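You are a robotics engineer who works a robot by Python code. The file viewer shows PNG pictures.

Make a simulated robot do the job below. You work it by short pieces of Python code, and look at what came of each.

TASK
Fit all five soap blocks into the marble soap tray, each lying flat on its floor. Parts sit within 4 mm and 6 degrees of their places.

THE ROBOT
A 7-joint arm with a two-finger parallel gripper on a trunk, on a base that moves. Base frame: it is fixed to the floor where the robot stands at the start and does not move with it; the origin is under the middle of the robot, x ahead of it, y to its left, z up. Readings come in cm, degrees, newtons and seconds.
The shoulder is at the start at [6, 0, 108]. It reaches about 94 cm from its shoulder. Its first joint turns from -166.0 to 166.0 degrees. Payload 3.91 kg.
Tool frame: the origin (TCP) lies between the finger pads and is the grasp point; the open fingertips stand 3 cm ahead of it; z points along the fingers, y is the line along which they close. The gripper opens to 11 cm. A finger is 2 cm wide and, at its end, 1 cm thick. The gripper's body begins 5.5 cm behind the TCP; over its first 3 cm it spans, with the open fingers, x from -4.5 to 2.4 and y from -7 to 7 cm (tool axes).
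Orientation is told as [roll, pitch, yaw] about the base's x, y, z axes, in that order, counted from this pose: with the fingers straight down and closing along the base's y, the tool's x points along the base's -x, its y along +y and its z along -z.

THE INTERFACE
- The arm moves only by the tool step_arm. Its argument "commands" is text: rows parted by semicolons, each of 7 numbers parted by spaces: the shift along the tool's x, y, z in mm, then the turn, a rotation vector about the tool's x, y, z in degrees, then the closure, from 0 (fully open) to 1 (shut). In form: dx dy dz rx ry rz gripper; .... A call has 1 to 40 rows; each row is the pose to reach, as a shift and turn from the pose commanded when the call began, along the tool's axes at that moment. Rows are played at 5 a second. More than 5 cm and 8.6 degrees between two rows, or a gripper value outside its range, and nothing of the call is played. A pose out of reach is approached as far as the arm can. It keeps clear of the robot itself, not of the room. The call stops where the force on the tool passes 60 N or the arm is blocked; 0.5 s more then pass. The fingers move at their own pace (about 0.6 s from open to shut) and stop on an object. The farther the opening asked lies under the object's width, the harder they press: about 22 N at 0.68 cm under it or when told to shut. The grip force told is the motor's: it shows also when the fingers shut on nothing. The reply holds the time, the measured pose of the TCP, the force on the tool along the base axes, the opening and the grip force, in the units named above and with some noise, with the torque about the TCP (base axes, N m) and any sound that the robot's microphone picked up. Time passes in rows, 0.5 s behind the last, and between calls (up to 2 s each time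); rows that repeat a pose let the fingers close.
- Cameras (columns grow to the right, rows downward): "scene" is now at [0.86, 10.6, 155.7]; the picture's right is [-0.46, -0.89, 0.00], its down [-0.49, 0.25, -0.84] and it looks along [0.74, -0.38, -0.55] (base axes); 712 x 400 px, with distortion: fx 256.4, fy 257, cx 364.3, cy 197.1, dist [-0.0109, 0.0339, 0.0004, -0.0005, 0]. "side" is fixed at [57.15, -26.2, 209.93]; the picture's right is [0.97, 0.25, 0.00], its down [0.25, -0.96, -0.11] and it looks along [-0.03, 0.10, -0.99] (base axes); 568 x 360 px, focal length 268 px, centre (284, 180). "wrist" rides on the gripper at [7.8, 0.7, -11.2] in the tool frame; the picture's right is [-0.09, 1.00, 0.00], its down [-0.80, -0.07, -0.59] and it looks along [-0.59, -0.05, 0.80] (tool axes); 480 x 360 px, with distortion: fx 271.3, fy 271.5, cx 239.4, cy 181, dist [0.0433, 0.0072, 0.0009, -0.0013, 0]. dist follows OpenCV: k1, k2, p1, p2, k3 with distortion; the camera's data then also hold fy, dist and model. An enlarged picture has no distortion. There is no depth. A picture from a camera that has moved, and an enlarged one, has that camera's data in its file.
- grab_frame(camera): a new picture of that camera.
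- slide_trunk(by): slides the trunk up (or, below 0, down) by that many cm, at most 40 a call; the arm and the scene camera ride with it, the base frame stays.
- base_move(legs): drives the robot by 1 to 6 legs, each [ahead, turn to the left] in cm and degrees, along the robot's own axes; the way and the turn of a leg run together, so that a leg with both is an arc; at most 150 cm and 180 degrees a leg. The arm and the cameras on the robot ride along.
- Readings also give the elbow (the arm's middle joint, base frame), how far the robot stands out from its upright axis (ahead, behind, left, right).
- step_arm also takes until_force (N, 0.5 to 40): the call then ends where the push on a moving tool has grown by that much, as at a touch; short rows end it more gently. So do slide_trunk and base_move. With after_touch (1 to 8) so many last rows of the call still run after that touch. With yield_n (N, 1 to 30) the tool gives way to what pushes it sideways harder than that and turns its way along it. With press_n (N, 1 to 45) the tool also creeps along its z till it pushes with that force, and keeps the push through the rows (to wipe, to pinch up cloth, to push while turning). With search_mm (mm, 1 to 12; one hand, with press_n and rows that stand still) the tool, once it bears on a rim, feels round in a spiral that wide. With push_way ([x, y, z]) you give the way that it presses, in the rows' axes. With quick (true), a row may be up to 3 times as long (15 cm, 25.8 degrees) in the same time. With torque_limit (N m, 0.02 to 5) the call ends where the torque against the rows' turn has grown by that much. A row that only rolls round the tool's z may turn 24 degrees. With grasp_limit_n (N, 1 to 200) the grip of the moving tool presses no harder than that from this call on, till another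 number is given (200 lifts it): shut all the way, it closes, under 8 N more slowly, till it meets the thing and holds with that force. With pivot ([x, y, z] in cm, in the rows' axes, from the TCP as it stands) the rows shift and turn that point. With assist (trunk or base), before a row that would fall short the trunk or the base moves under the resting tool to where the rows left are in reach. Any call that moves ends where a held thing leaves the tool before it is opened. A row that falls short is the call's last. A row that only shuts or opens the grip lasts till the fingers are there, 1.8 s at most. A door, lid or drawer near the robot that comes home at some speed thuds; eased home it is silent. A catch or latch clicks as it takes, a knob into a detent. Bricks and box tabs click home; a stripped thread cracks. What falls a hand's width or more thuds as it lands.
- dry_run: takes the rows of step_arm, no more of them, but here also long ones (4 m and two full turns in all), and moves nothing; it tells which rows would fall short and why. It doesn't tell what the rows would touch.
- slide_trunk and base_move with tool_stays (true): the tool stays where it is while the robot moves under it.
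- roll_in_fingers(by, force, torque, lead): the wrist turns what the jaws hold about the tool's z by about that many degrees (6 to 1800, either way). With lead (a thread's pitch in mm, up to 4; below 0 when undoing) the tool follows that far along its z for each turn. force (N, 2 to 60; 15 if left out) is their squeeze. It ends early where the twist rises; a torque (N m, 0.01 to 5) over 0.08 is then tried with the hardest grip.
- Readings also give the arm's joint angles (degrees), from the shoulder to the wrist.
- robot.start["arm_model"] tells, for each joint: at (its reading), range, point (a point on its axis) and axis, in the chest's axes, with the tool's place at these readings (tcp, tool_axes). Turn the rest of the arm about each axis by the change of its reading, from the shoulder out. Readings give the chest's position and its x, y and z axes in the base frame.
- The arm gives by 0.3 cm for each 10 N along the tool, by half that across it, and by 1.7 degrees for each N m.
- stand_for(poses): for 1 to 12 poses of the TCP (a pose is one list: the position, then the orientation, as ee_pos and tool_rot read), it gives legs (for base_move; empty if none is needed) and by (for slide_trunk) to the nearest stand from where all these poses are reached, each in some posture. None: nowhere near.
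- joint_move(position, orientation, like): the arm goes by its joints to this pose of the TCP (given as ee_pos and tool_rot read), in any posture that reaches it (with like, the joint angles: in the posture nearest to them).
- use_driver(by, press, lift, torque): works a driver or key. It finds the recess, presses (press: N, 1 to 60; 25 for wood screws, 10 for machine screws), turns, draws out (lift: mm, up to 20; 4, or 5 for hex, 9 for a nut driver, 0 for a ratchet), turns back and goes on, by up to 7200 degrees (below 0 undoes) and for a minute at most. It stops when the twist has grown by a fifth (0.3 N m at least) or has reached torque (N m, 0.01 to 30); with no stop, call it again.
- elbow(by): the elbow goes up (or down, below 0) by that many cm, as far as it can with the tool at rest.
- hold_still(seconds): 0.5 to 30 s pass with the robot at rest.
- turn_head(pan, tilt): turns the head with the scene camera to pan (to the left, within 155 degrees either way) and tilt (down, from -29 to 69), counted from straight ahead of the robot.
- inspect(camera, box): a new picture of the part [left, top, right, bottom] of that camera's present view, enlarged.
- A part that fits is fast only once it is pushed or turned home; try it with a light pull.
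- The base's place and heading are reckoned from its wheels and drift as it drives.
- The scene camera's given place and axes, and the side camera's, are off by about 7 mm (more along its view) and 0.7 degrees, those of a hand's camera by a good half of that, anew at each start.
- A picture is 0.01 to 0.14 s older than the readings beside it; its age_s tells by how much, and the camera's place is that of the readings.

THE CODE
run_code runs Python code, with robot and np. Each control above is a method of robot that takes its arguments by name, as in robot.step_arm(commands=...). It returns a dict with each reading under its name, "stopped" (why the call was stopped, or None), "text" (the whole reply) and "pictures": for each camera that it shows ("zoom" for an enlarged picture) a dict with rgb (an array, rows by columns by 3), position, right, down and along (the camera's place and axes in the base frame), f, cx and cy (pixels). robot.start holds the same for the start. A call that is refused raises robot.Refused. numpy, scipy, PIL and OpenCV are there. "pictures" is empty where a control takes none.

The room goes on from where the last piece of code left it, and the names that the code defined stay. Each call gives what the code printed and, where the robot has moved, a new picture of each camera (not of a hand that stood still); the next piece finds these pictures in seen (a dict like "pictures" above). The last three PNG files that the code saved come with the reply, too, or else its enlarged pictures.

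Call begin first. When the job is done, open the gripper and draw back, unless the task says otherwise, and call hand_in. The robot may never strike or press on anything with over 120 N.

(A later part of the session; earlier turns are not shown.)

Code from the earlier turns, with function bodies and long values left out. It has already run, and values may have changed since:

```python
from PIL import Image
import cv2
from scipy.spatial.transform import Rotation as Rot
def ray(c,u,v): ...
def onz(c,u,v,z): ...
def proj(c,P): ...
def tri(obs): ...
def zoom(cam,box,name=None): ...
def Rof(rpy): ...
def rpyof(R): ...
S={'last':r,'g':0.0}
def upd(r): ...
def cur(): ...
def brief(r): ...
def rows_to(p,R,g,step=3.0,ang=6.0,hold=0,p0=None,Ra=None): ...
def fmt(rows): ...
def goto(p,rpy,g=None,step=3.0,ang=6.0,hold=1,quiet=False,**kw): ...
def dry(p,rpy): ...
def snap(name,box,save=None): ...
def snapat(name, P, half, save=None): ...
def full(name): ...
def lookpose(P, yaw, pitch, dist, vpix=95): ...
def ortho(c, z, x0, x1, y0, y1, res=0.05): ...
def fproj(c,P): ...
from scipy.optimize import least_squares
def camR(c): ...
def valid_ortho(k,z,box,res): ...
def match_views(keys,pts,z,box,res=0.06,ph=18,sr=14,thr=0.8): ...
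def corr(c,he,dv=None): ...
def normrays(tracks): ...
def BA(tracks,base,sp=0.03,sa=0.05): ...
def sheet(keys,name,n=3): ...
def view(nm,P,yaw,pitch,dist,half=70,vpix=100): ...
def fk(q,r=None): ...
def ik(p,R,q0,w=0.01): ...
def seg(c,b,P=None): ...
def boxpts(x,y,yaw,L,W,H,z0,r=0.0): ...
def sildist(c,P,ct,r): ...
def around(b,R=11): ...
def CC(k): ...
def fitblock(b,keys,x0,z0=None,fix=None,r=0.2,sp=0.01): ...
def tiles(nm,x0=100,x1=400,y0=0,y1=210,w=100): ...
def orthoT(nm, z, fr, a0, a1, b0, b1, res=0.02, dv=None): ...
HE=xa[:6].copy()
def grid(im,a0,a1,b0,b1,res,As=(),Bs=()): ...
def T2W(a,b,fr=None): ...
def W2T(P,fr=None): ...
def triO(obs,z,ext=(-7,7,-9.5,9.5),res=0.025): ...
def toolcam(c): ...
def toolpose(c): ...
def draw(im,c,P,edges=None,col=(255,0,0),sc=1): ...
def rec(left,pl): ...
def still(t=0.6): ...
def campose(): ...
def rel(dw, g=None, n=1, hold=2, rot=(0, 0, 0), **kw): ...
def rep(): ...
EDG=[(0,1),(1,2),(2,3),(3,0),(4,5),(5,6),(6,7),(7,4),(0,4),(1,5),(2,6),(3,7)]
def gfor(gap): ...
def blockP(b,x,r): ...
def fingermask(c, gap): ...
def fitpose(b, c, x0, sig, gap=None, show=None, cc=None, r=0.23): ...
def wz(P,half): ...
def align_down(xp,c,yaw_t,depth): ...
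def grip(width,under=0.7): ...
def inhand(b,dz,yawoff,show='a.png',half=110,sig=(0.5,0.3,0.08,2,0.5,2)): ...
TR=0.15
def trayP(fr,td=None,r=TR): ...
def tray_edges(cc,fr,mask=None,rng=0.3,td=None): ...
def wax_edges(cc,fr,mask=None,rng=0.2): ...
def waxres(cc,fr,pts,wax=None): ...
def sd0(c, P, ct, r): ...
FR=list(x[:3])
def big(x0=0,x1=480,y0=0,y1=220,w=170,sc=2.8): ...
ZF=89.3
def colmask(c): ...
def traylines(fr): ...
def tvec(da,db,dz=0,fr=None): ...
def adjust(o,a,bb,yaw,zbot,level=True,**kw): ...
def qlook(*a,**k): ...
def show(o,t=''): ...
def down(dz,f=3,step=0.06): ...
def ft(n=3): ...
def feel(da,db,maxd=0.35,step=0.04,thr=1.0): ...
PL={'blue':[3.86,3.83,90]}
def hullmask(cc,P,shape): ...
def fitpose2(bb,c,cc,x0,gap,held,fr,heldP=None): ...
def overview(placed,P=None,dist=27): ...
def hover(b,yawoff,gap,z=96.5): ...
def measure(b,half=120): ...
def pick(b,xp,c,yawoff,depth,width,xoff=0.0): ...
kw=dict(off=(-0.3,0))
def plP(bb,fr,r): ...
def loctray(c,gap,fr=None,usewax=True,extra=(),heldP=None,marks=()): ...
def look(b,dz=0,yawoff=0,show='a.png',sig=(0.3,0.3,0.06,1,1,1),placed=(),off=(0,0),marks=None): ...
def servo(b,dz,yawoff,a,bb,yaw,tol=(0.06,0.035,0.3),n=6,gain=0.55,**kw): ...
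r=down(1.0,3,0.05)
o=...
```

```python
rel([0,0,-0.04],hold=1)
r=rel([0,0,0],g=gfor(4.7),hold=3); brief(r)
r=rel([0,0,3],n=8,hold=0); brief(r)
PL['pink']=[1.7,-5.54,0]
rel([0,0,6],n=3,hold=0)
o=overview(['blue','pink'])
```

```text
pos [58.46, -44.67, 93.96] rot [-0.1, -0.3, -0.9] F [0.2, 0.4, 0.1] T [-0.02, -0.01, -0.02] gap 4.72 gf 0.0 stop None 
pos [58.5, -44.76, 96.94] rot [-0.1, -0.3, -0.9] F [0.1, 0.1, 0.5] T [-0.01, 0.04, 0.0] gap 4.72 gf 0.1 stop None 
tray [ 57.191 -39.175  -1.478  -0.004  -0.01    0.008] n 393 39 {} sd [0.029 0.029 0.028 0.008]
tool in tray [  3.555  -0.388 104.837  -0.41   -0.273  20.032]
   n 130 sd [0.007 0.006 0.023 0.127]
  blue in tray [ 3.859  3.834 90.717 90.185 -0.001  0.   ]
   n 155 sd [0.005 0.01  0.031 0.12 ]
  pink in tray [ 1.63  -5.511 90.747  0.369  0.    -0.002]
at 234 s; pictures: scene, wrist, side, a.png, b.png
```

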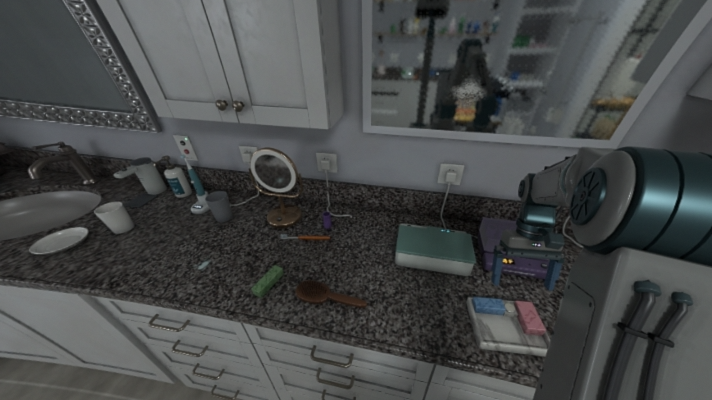

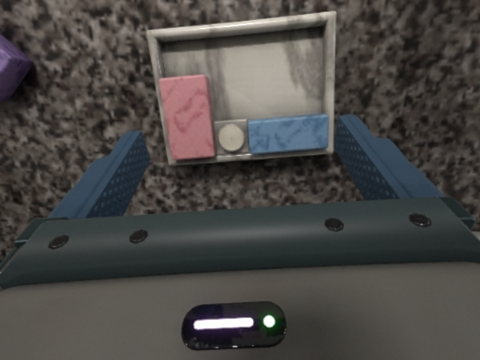

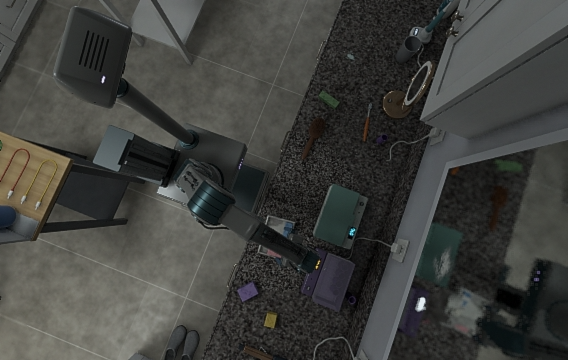

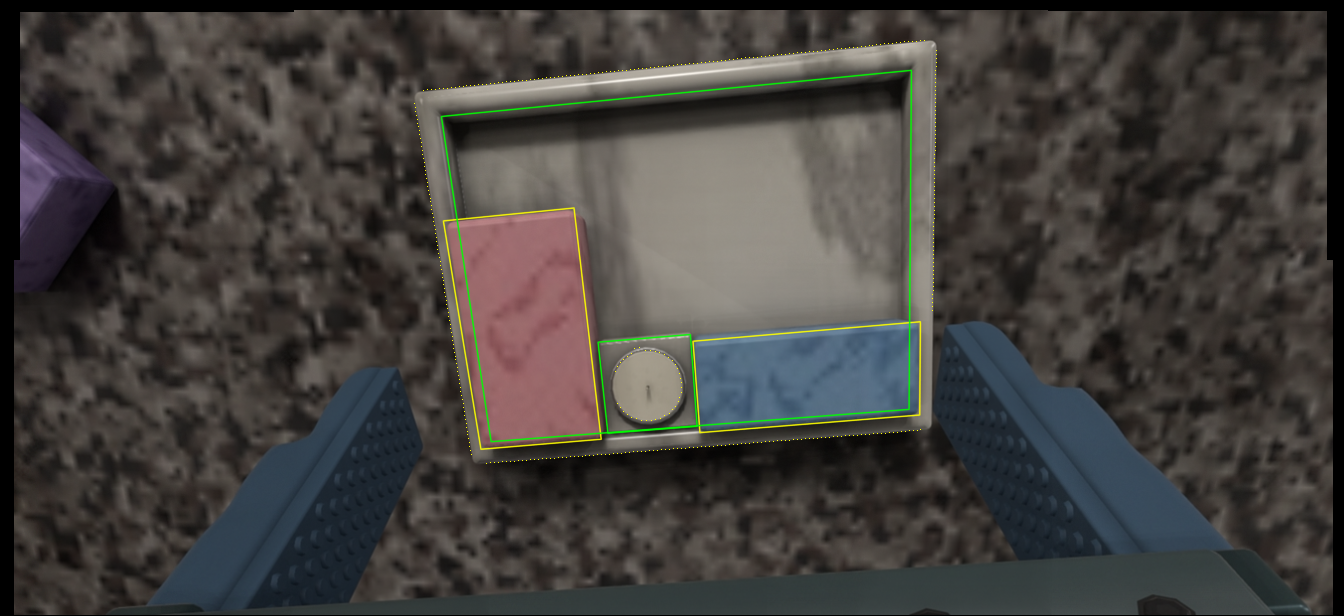

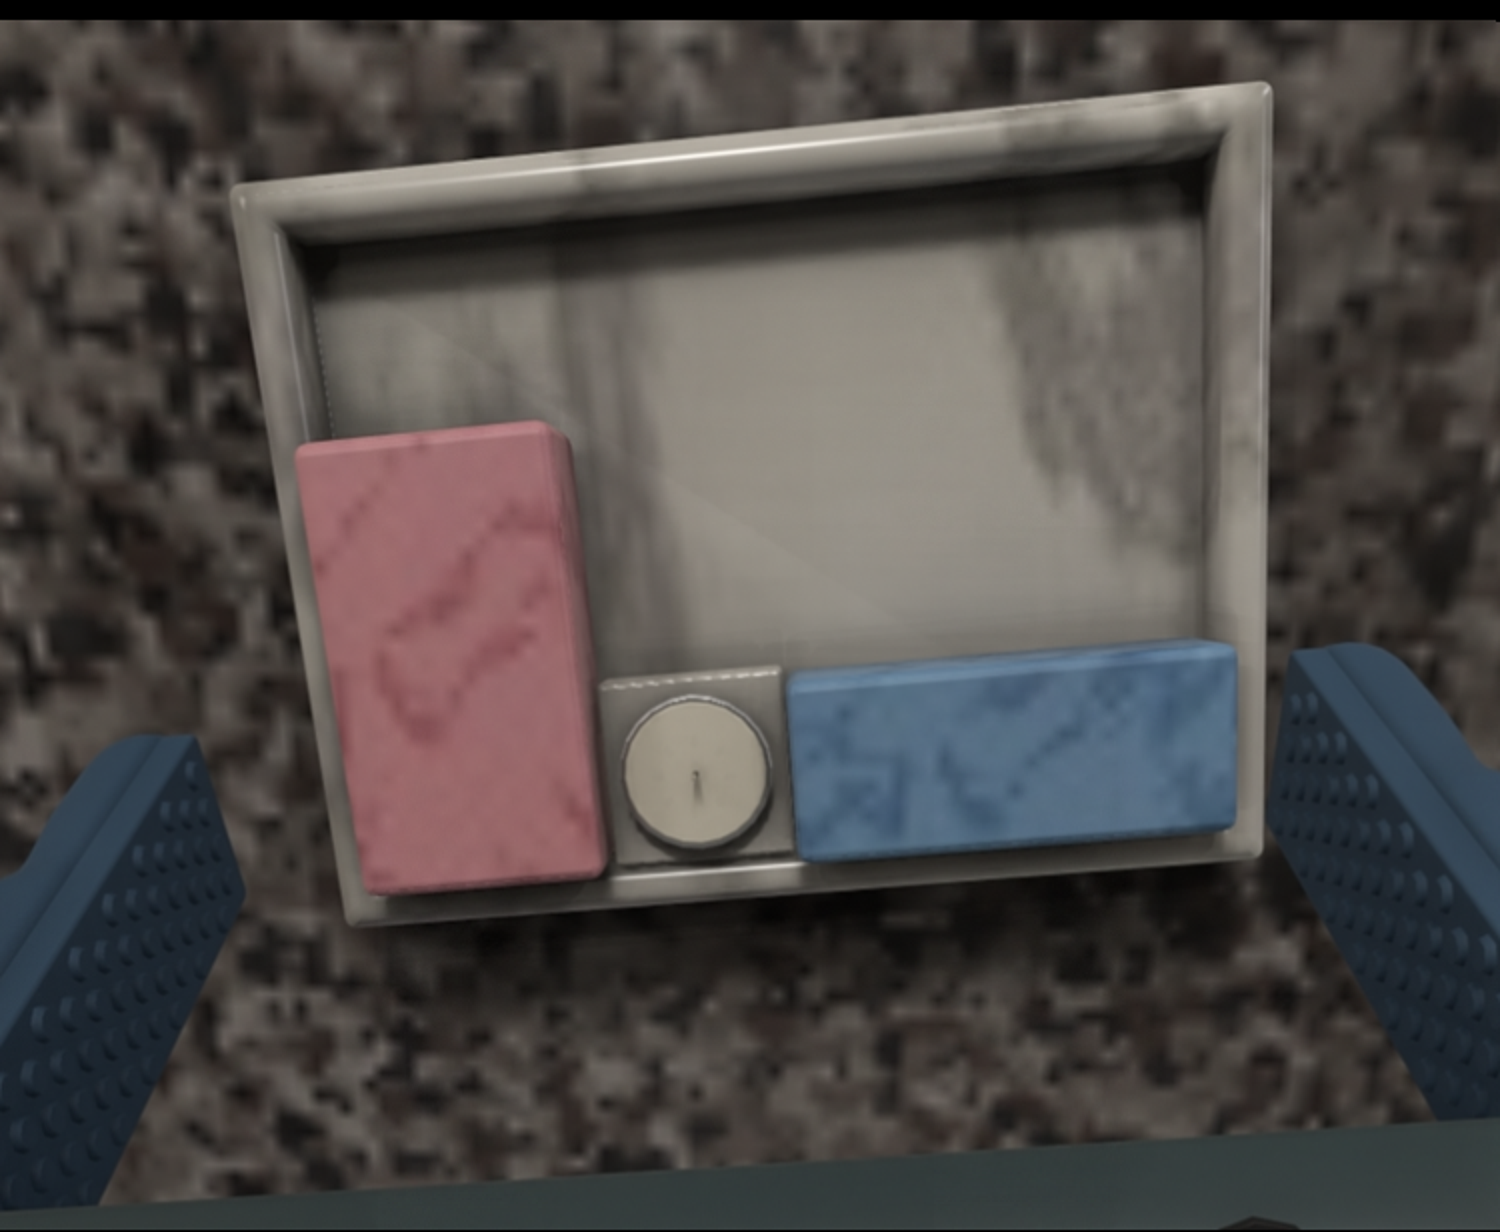

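```python
PL['pink']=[1.63,-5.511,0.3]; PL['blue']=[3.86,3.83,90.17]
xp,c=hover('yellow',180,6.0)
r=pick('yellow',xp,c,180,0.82,4.24,-0.7)
def inhand(b,dz,yawoff,show='a.png',half=120,sig=(0.5,0.5,0.08,2,1,1),off=(0,0)):
    c0=robot.grab_frame(camera='wrist')['pictures']['wrist']; p,R=toolpose(c0)
    c=wz(p+R@[off[0],off[1],dz],half); p,R=toolpose(c)
    x=fitpose(b,c,list(p+R@[off[0],off[1],dz])+[rpyof(R)[2]+yawoff,0,0],sig,S['last']['finger_gap'],show)
    print('in hand',R.T@(x[:3]-p),'yaw off',round(x[3]-rpyof(R)[2],2),'tilt',x[4:])
inhand('yellow',3.58,0,off=(0.7,0))
```

```text
pos [63.13, -73.55, 96.7] rot [-0.1, -0.1, -90.2] F [0.4, 0.7, 0.0] T [-0.02, 0.01, -0.01] gap 5.98 gf 0.1 stop None 
fit yellow [ 63.26 -73.26  89.48  89.99   0.03   0.03] n 189 / 189 rms 0.013 mean 0.001
tool [ 63.202 -73.455  96.609] [  0.011  -0.06  -90.11 ] block in tool [0.198 0.052 7.13 ] yaw off 180.1 [35.0, 54.1, -18.9, 61.0, 16.5, 67.2, 31.3]
pos [63.26, -73.92, 93.26] rot [-0.1, -0.1, -90.2] F [-0.4, 0.8, 0.0] T [-0.03, -0.02, 0.02] gap 5.98 gf 0.1 stop None 
fit yellow [ 63.13 -73.26  89.36  89.89   0.03  -0.03] n 215 / 222 rms 0.021 mean -0.003
tool [ 63.226 -73.831  93.033] [  0.01   -0.093 -90.082] block in tool [ 0.575 -0.099  3.671] yaw off 179.97 [35.5, 57.1, -18.3, 61.0, 17.0, 64.2, 30.9]
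left [-0.098 -0.131 -0.092]
pos [63.08, -73.97, 93.02] rot [-0.2, 0.0, -90.2] F [-0.3, -0.2, 0.2] T [-0.03, 0.0, 0.02] gap 4.17 gf 21.7 stop None 
pos [63.06, -74.07, 95.97] rot [-0.1, 0.0, -90.2] F [0.0, 0.0, 0.4] T [0.0, -0.01, 0.01] gap 4.17 gf 21.6 stop None 
fit yellow [ 63.06 -73.33  92.45 -89.87  -0.02  -0.16] n 149 / 180 rms 0.01 mean 0.001
in hand [ 0.778 -0.052  3.477] yaw off 0.2 tilt [-0.021 -0.16 ]
at 248 s; pictures: scene, wrist, side, a.png
```

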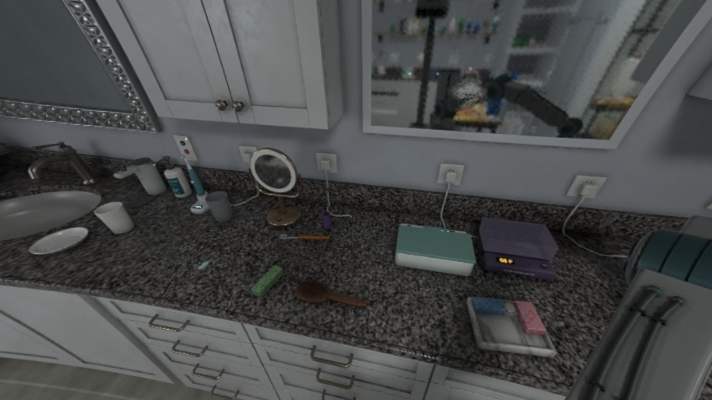

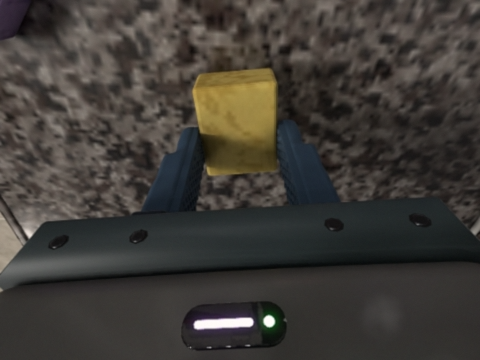

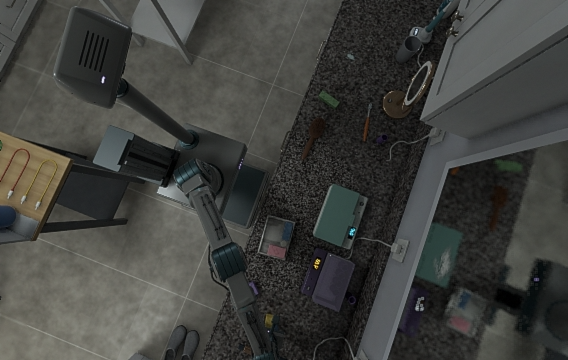

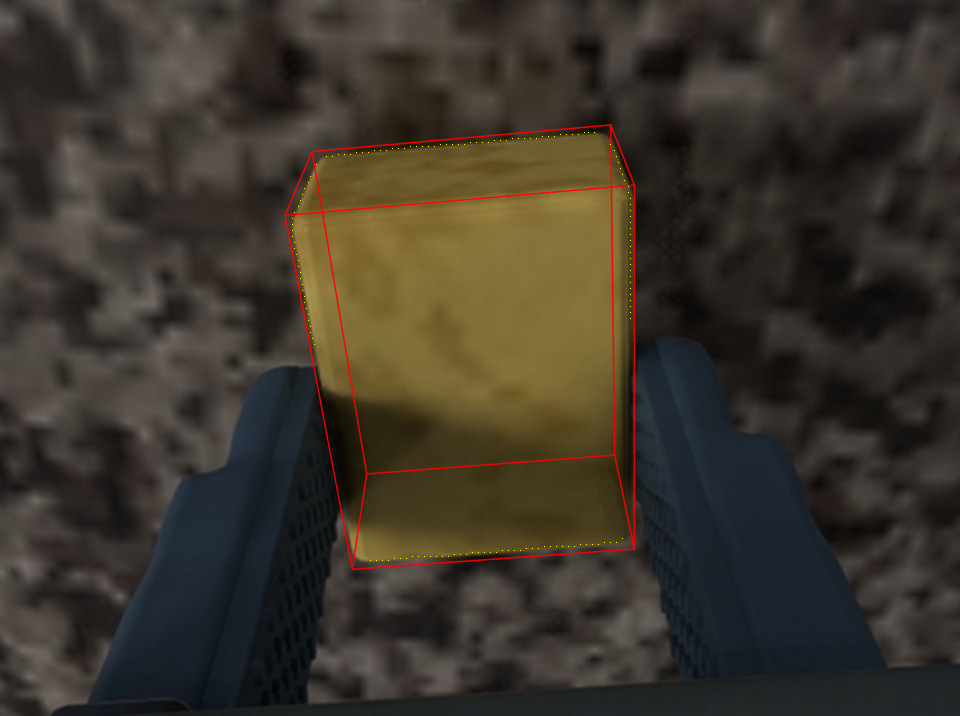

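```python
p,_=cur(); goto([p[0],p[1],101],[0,0,-90],quiet=True,hold=0)
goto(list(T2W(-0.15,-0.48-0.78))+[101],[0,0,FR[2]-90],quiet=True,hold=0)
goto(list(T2W(-0.15,-0.48-0.78))+[97.7],[0,0,FR[2]-90],step=1.0,hold=3,until_force=3)
kw=dict(off=(0.78,0))
o=look('yellow',3.48,0,**kw)
o=servo('yellow',3.48,0,-0.15,-0.48,-90,tol=(0.06,0.06,0.35),**kw)
```

```text
pos [56.99, -40.48, 97.55] rot [-0.4, -0.2, -91.7] F [0.5, 0.5, -0.3] T [0.0, 0.01, -0.01] gap 4.17 gf 21.6 stop None 
tray [ 57.386 -39.115  -1.473  -0.039   0.127  -0.526] n 208 15 {'blue': 96, 'pink': 14} sd [0.053 0.044 0.051 0.013]
tool in tray [ -0.313  -1.334  97.618 -90.173   0.192   0.011]
fit yellow [ 57.01 -39.68  94.14 -91.69   0.23  -0.48] n 217 / 226 rms 0.008 mean -0.0
block in tray [ -0.361  -0.578  94.139 -90.215   0.233  -0.484] bottom z 92.74 in hand [ 0.756 -0.062  3.479]
 blk [ -0.361  -0.57   94.145 -90.198   0.308  -0.524] bottom 92.74 tilt [ 0.211 -0.008]
 blk [ -0.195  -0.538  94.101 -90.249   0.349  -0.324] bottom 92.7 tilt [0.437 0.385]
at 255 s; pictures: scene, wrist, side, a.png
```

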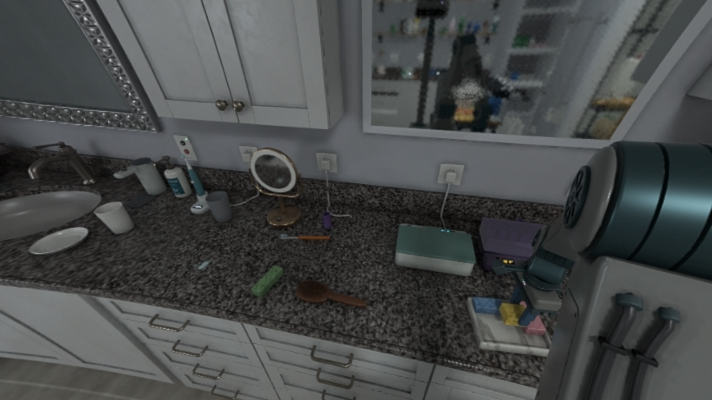

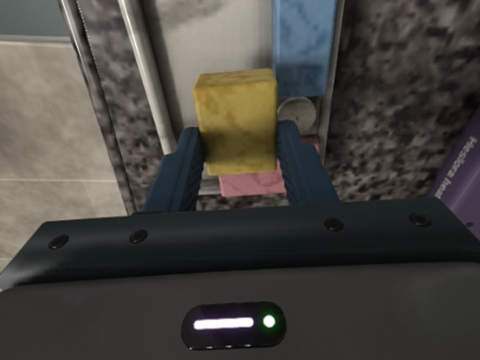

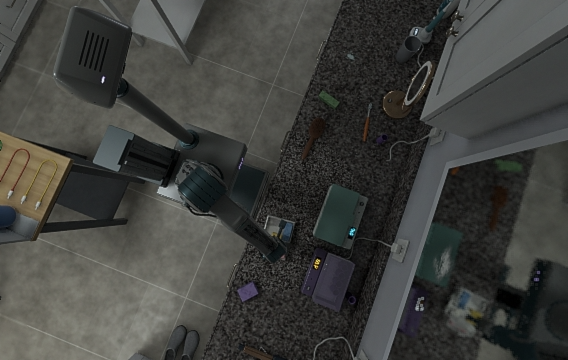

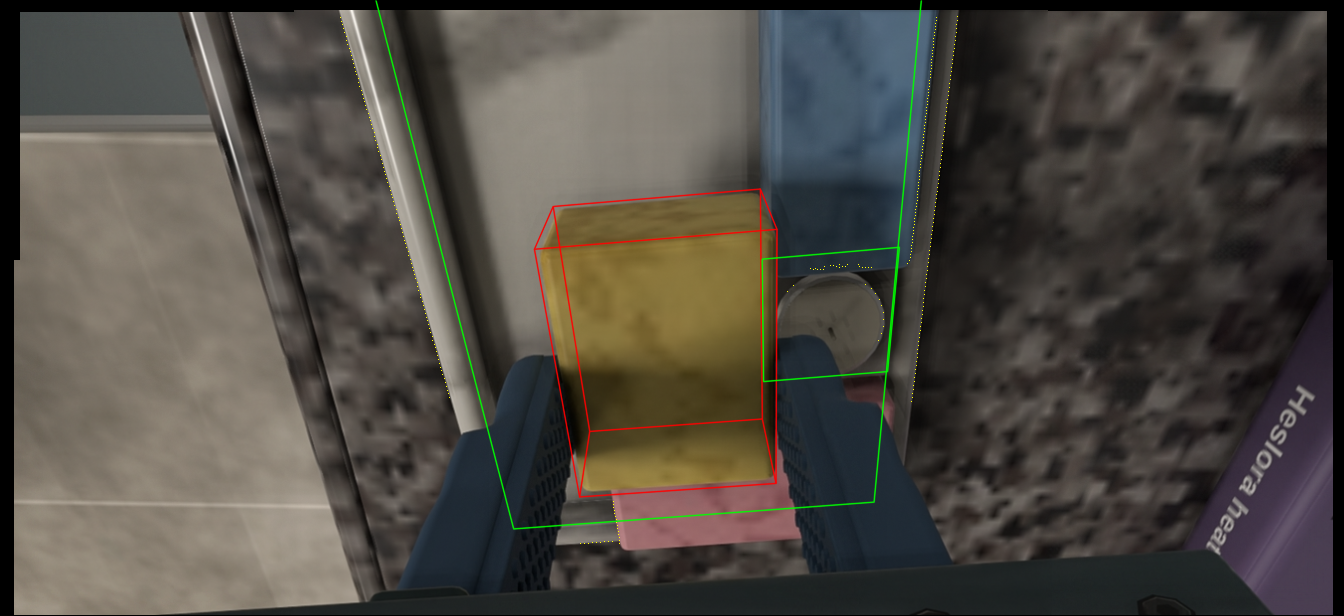

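```python
rel(tvec(0,0.06),hold=1)
r=down(1.6,3,0.08); o=qlook('yellow',3.48,0,**kw); show(o)
if not r['stopped']:
    r=down(2.0,3,0.055); o=qlook('yellow',3.48,0,**kw); show(o)
```

```text
pos [57.22, -40.36, 95.97] rot [-0.4, -0.2, -91.7] F [-0.9, -0.1, -0.9] T [0.0, 0.0, 0.03] gap 4.17 gf 21.9 stop None 
mean F [0.04, 0.44, -0.8] T [-0.01, -0.01, -0.03]
 blk [ -0.064  -0.471  92.553 -90.265  -0.066  -0.601] tool [ -0.007  -1.219  96.042 -90.156   0.12   -0.02 ] fr [ 57.32  -39.049  -1.416]
pos [57.12, -40.3, 94.06] rot [-0.4, -0.1, -91.7] F [-0.1, -0.2, 0.3] T [-0.01, -0.03, -0.01] gap 4.17 gf 21.7 stop stopped in row 37: the force on the tool changed by as much as was asked; the commanded pose now lies on the row's line, as far along as the tool got 
mean F [-0.29, -0.02, 0.51] T [0.0, -0.01, 0.0]
 blk [ -0.112  -0.602  90.686 -90.475  -0.219  -0.651] tool [ -0.042  -1.327  94.211 -90.163   0.281   0.112] fr [ 57.346 -38.947  -1.369]
at 269 s; pictures: scene, wrist, side, a.png
```

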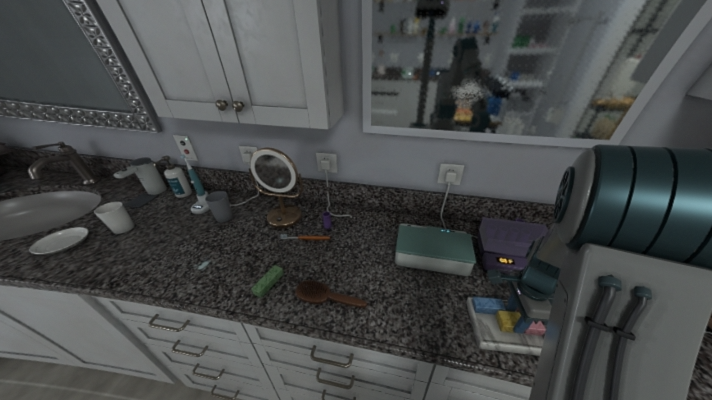

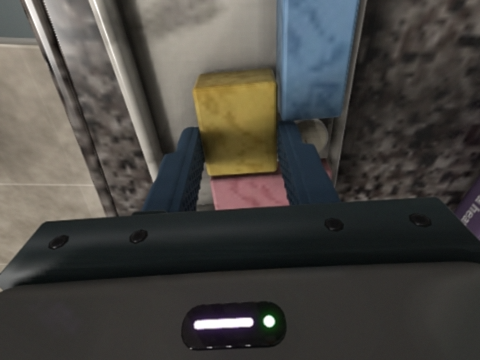

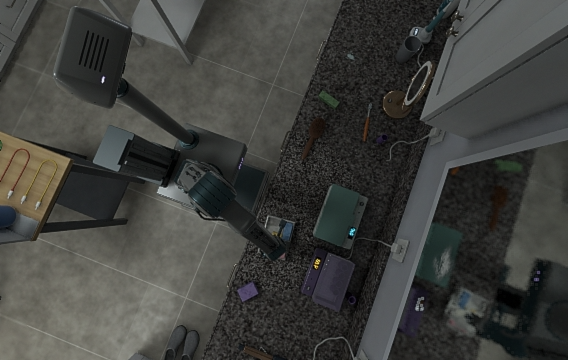

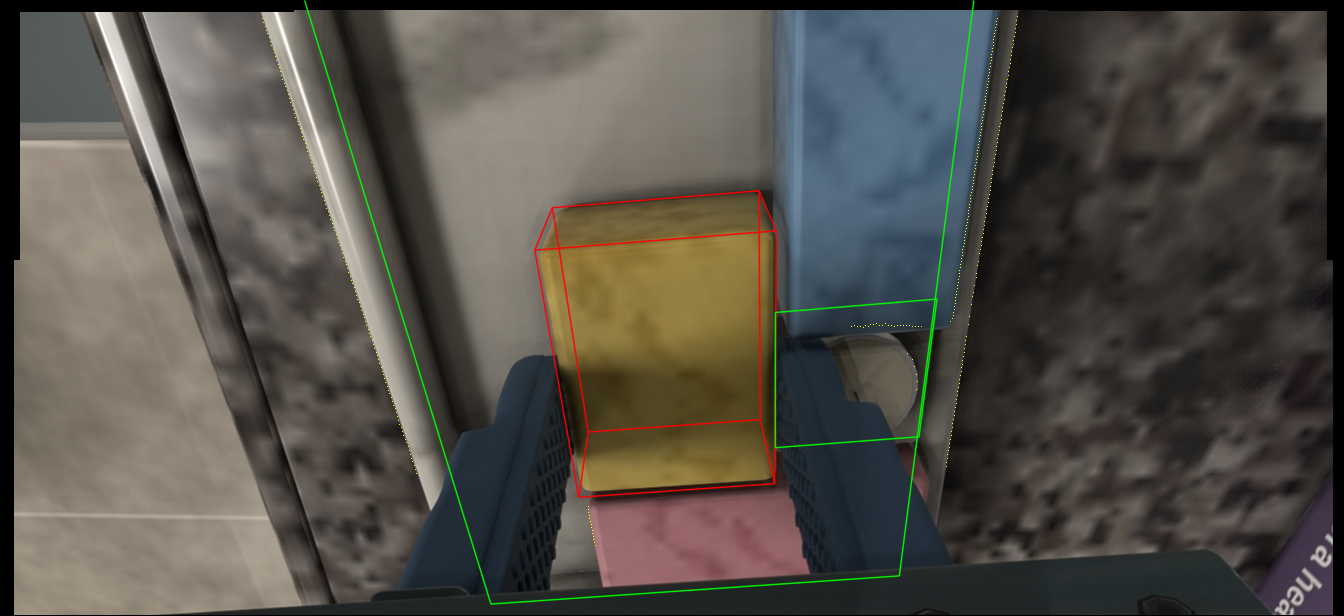

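```python
rel([0,0,0.1],hold=1)
print(feel(0,-1,maxd=0.4,thr=1.0)); o=qlook('yellow',3.48,0,marks=['pink'],**kw); show(o)
rel(tvec(0,0.03),hold=1)
print(feel(1,0,maxd=0.32,thr=1.0)); o=qlook('yellow',3.48,0,marks=['pink'],**kw); show(o)
```

```text
0.04 f=-0.24 [ 0.105 -0.245  0.305]
  0.08 f=-0.35 [ 0.085 -0.355  0.235]
  0.12 f=-0.16 [ 0.215 -0.165  0.455]
  0.16 f=0.04 [0.355 0.035 0.255]
  0.20 f=-0.01 [ 0.445 -0.025  0.085]
  0.24 f=-0.35 [-0.085 -0.345  0.605]
  0.28 f=0.54 [0.055 0.535 0.295]
  0.32 f=1.04 [0.345 1.035 0.055]
True
 blk [ -0.04   -0.923  90.872 -90.493  -0.583  -0.665] tool [  0.055  -1.654  94.391 -90.174  -0.141   0.082] fr [ 57.325 -38.874  -1.231]
  0.04 f=0.39 [-0.355  1.255  0.845]
  0.08 f=0.33 [-0.285  2.025  0.355]
  0.12 f=0.10 [-0.055  1.765 -0.195]
  0.16 f=2.20 [-2.215 -0.405  0.575]
True
 blk [ -0.02   -0.894  90.847 -90.417  -0.218  -0.565] tool [  0.055  -1.634  94.361 -90.141   0.145   0.149] fr [ 57.41  -38.939  -1.483]
at 284 s; pictures: scene, wrist, side, a.png
```

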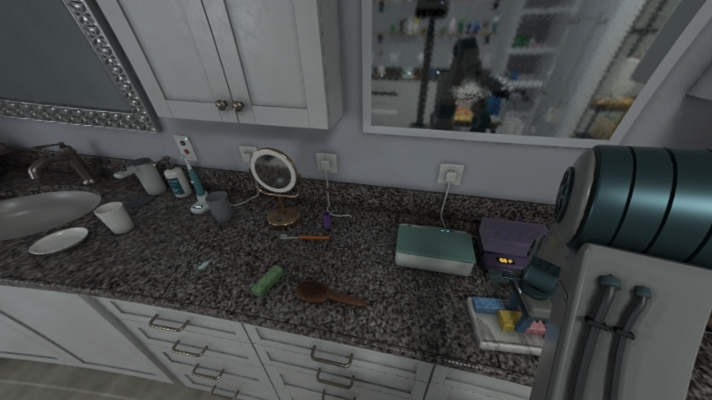

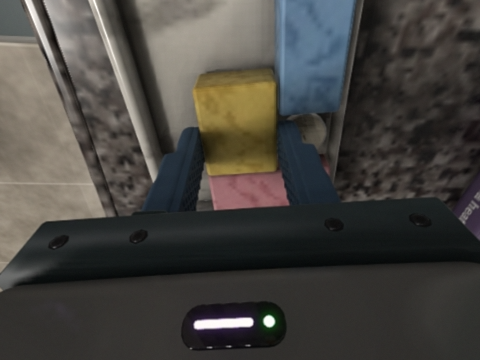

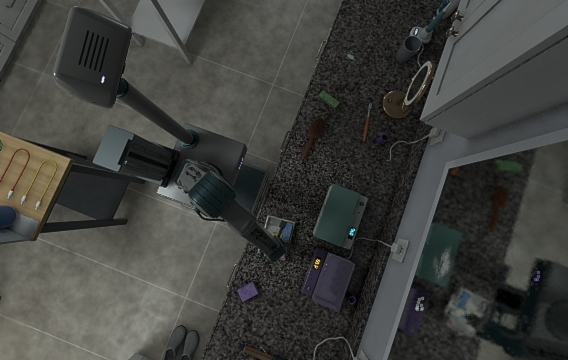

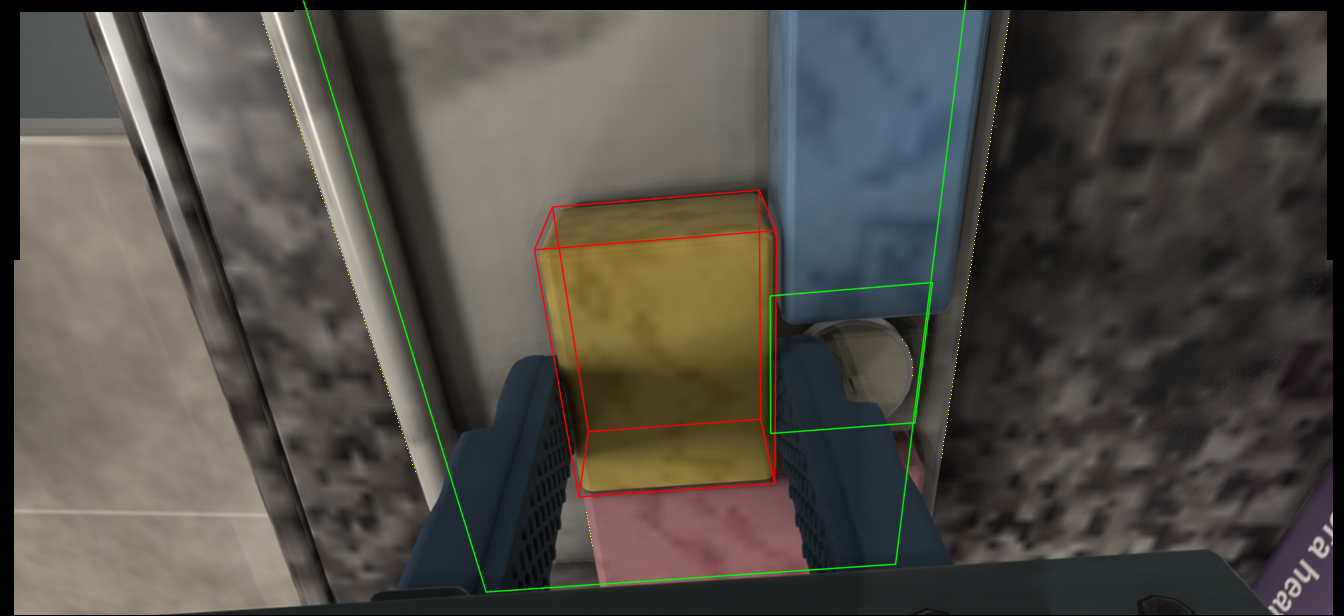

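```python
rel([0,0,-0.09],hold=1)
r=rel([0,0,0],g=gfor(4.65),hold=3); brief(r)
r=rel([0,0,3],n=8,hold=0); brief(r)
PL['yellow']=[0.03,-0.72,-90.3]
rel([0,0,6],n=3,hold=0)
o=overview(['blue','pink','yellow'])
```

```text
pos [57.42, -40.57, 94.25] rot [-0.2, -0.1, -91.6] F [-0.1, 0.7, 0.4] T [0.0, -0.02, 0.0] gap 4.71 gf 0.0 stop None 
pos [57.28, -40.6, 97.18] rot [-0.2, -0.1, -91.6] F [0.0, 0.5, 0.5] T [-0.01, 0.01, -0.03] gap 4.71 gf 0.1 stop None 
tray [ 57.27  -39.112  -1.382  -0.058  -0.021   0.013] n 393 37 {} sd [0.031 0.032 0.028 0.008]
tool in tray [  3.424  -0.317 104.728   0.147  -0.155  20.068]
   n 125 sd [0.007 0.007 0.026 0.124]
  blue in tray [ 3.859  3.83  90.732 90.132 -0.001 -0.002]
   n 156 sd [0.005 0.011 0.032 0.124]
  pink in tray [ 1.634 -5.537 90.758 -0.018 -0.    -0.002]
   n 192 sd [0.005 0.005 0.025 0.157]
  yellow in tray [  0.008  -0.714  90.727 -89.943   0.     -0.003]
at 292 s; pictures: scene, wrist, side, a.png, b.png
```

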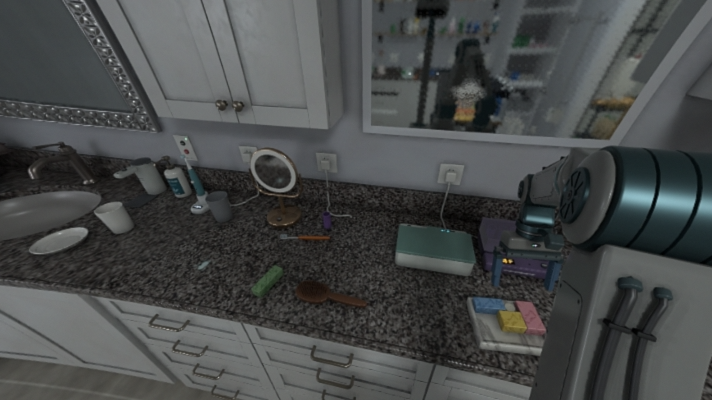

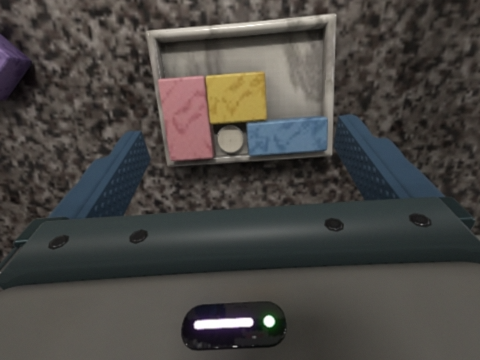

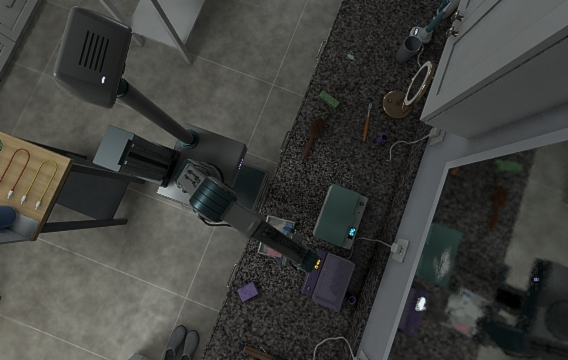

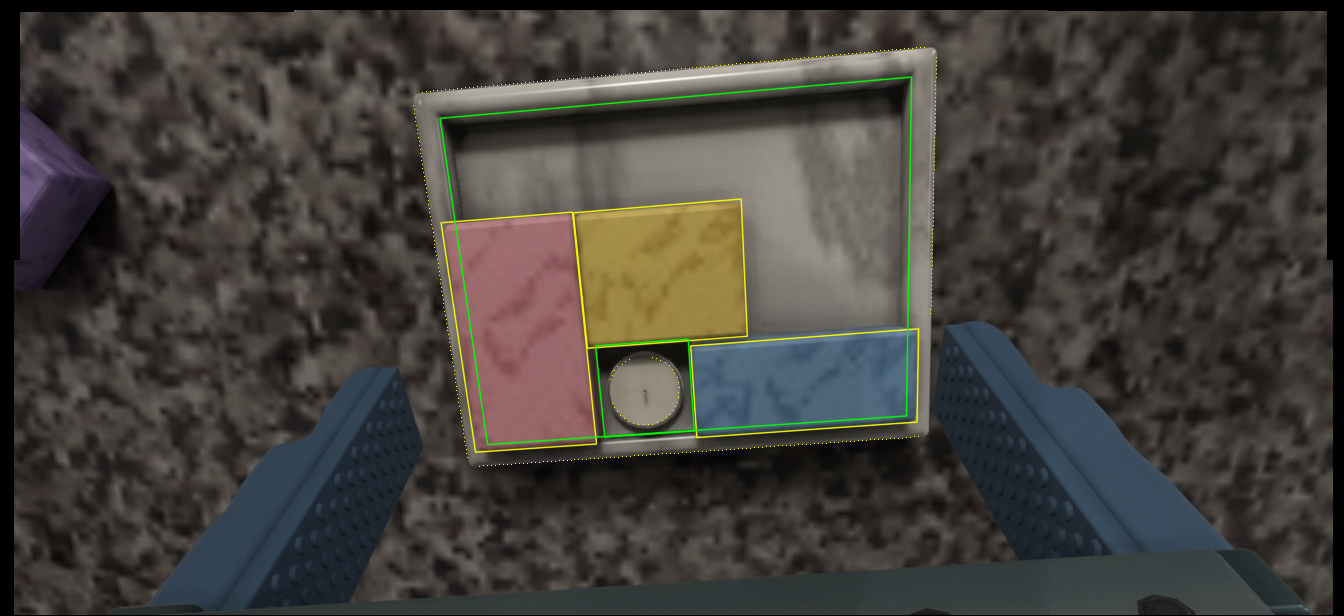

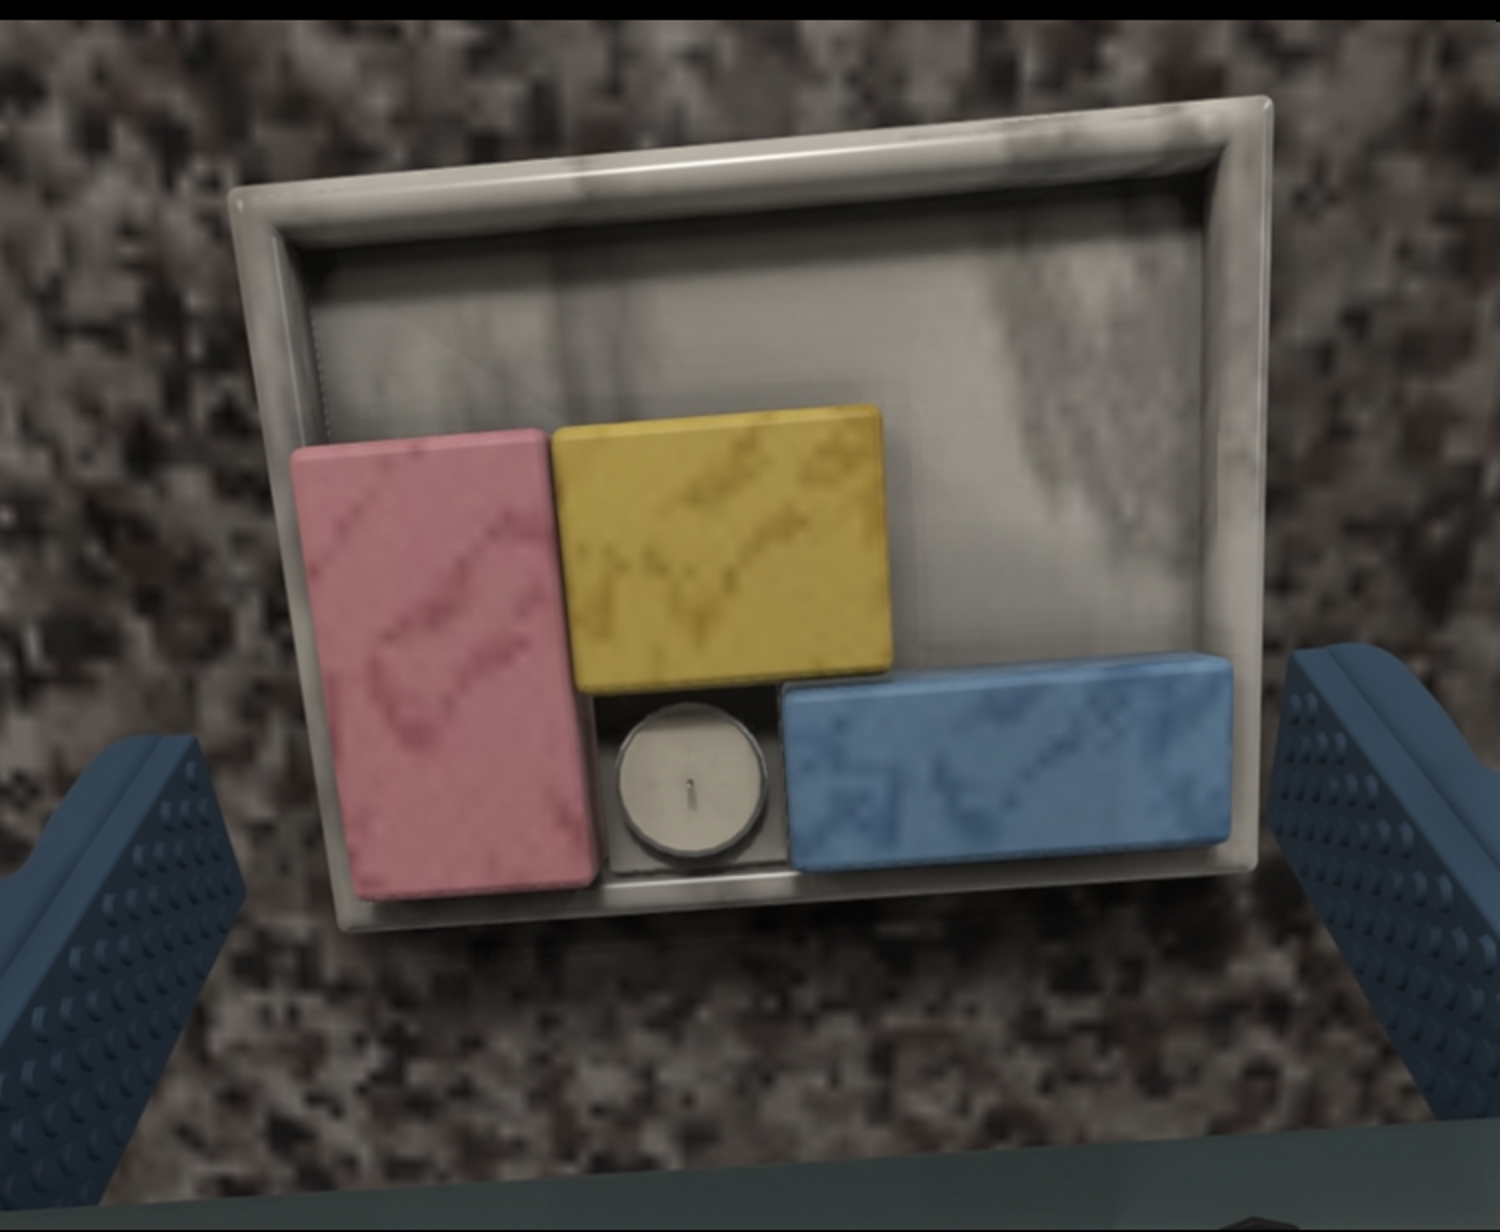

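```python
PL['pink']=[1.634,-5.535,0.0]; PL['yellow']=[0.008,-0.714,-90.0]
goto([58,-20,105],[0,0,10],quiet=True,hold=0)
xp,c=hover('green',-90,11.0)
```

```text
pos [65.65, 27.84, 96.78] rot [0.1, 0.1, 66.9] F [-0.2, 0.9, -0.5] T [0.0, -0.01, 0.01] gap 10.94 gf 0.2 stop None 
fit green [ 65.75  27.87  89.49 -23.02  -0.02  -0.03] n 249 / 249 rms 0.014 mean 0.001
tool [65.694 27.818 96.678] [ 0.038  0.086 66.951] block in tool [-0.086 -0.038  7.186] yaw off -89.97 [-44.8, 57.3, 21.4, 55.0, -19.0, 70.7, -9.5]
at 301 s; pictures: scene, wrist, side, a.png
```

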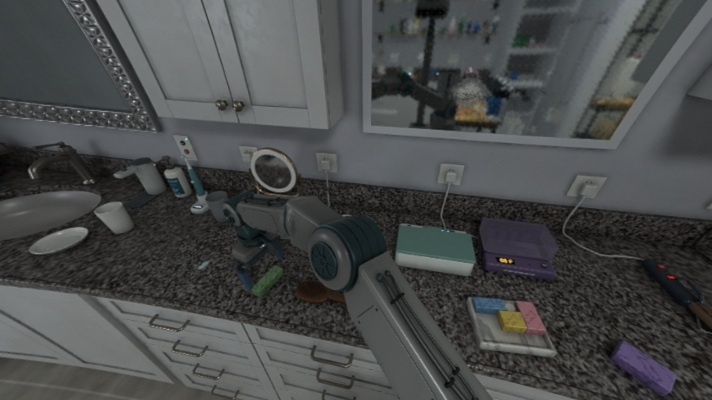

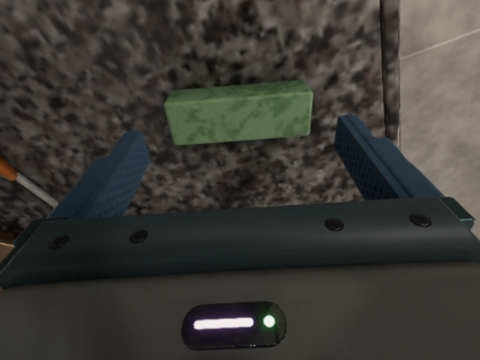

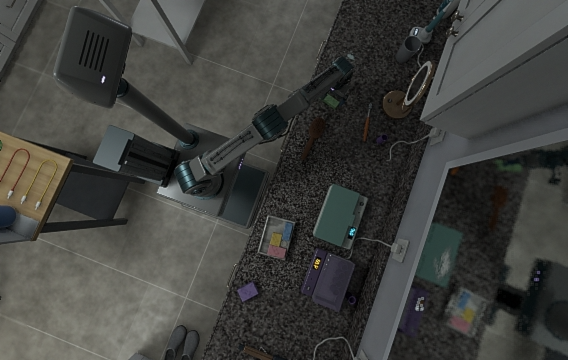

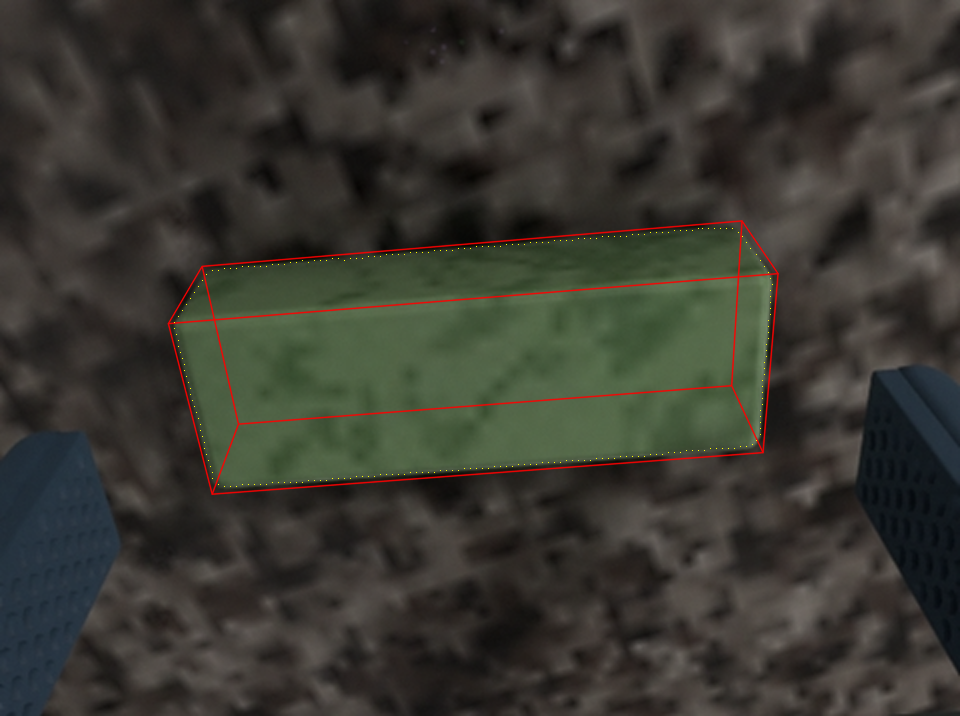

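```python
r=pick('green',xp,c,-90,1.1,9.71,0.0)
inhand('green',3.3,90,show='b.png')
if r is not None and abs(r['finger_gap']-9.7)<0.3:
    p,_=cur(); goto([p[0],p[1],103],cur()[1],quiet=True,hold=0)
    goto([58,-15,103],[0,0,20],quiet=True,hold=0)
    goto(list(T2W(-3.8,-2.55))+[101],[0,0,FR[2]],quiet=True,hold=0)
    goto(list(T2W(-3.8,-2.55))+[97.4],[0,0,FR[2]],step=1.0,hold=3,until_force=3)
    o=look('green',3.3,90)
```

```text
pos [65.73, 27.75, 92.73] rot [-0.1, -0.7, 66.8] F [0.1, -0.1, 0.7] T [-0.03, 0.02, -0.01] gap 10.94 gf 0.1 stop None 
fit green [ 65.57  27.84  89.49 -23.04  -0.03  -0.04] n 295 / 296 rms 0.019 mean 0.001
tool [65.539 27.736 92.855] [-0.205 -0.52  66.917] block in tool [-0.077  0.02   3.365] yaw off -89.96 [-44.7, 59.2, 20.8, 57.8, -19.5, 65.4, -9.0]
left [ 0.035  0.102 -0.064]
pos [65.78, 27.88, 92.57] rot [-0.2, -0.5, 66.8] F [-0.1, 0.2, 0.4] T [-0.01, 0.03, 0.01] gap 9.7 gf 22.5 stop None 
pos [65.89, 27.89, 95.75] rot [-0.1, -0.5, 66.8] F [0.3, 0.0, -0.7] T [-0.02, 0.04, -0.01] gap 9.7 gf 21.7 stop None 
fit green [ 65.68  27.93  92.52 156.71   0.42   0.51] n 235 / 240 rms 0.015 mean 0.001
in hand [ 0.098 -0.013  3.194] yaw off 89.8 tilt [0.418 0.505]
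pos [53.49, -41.56, 97.44] rot [0.2, 0.3, -1.5] F [0.3, 0.4, -1.0] T [0.01, -0.01, -0.04] gap 9.7 gf 21.6 stop None 
tray [ 57.189 -39.171  -1.405   0.017  -0.007   0.03 ] n 258 0 {'pink': 17, 'yellow': 89} sd [0.027 0.021 0.036 0.015]
tool in tray [-3.674 -2.475 97.54  -0.046  0.19   0.308]
fit green [ 53.34 -41.58  94.35  88.64   0.16  -0.66] n 328 / 328 rms 0.011 mean 0.001
block in tray [-3.789 -2.502 94.352 90.047  0.162 -0.655] bottom z 92.95 in hand [ 0.098 -0.037  3.188]
at 318 s; pictures: scene, wrist, side, b.png, a.png
```

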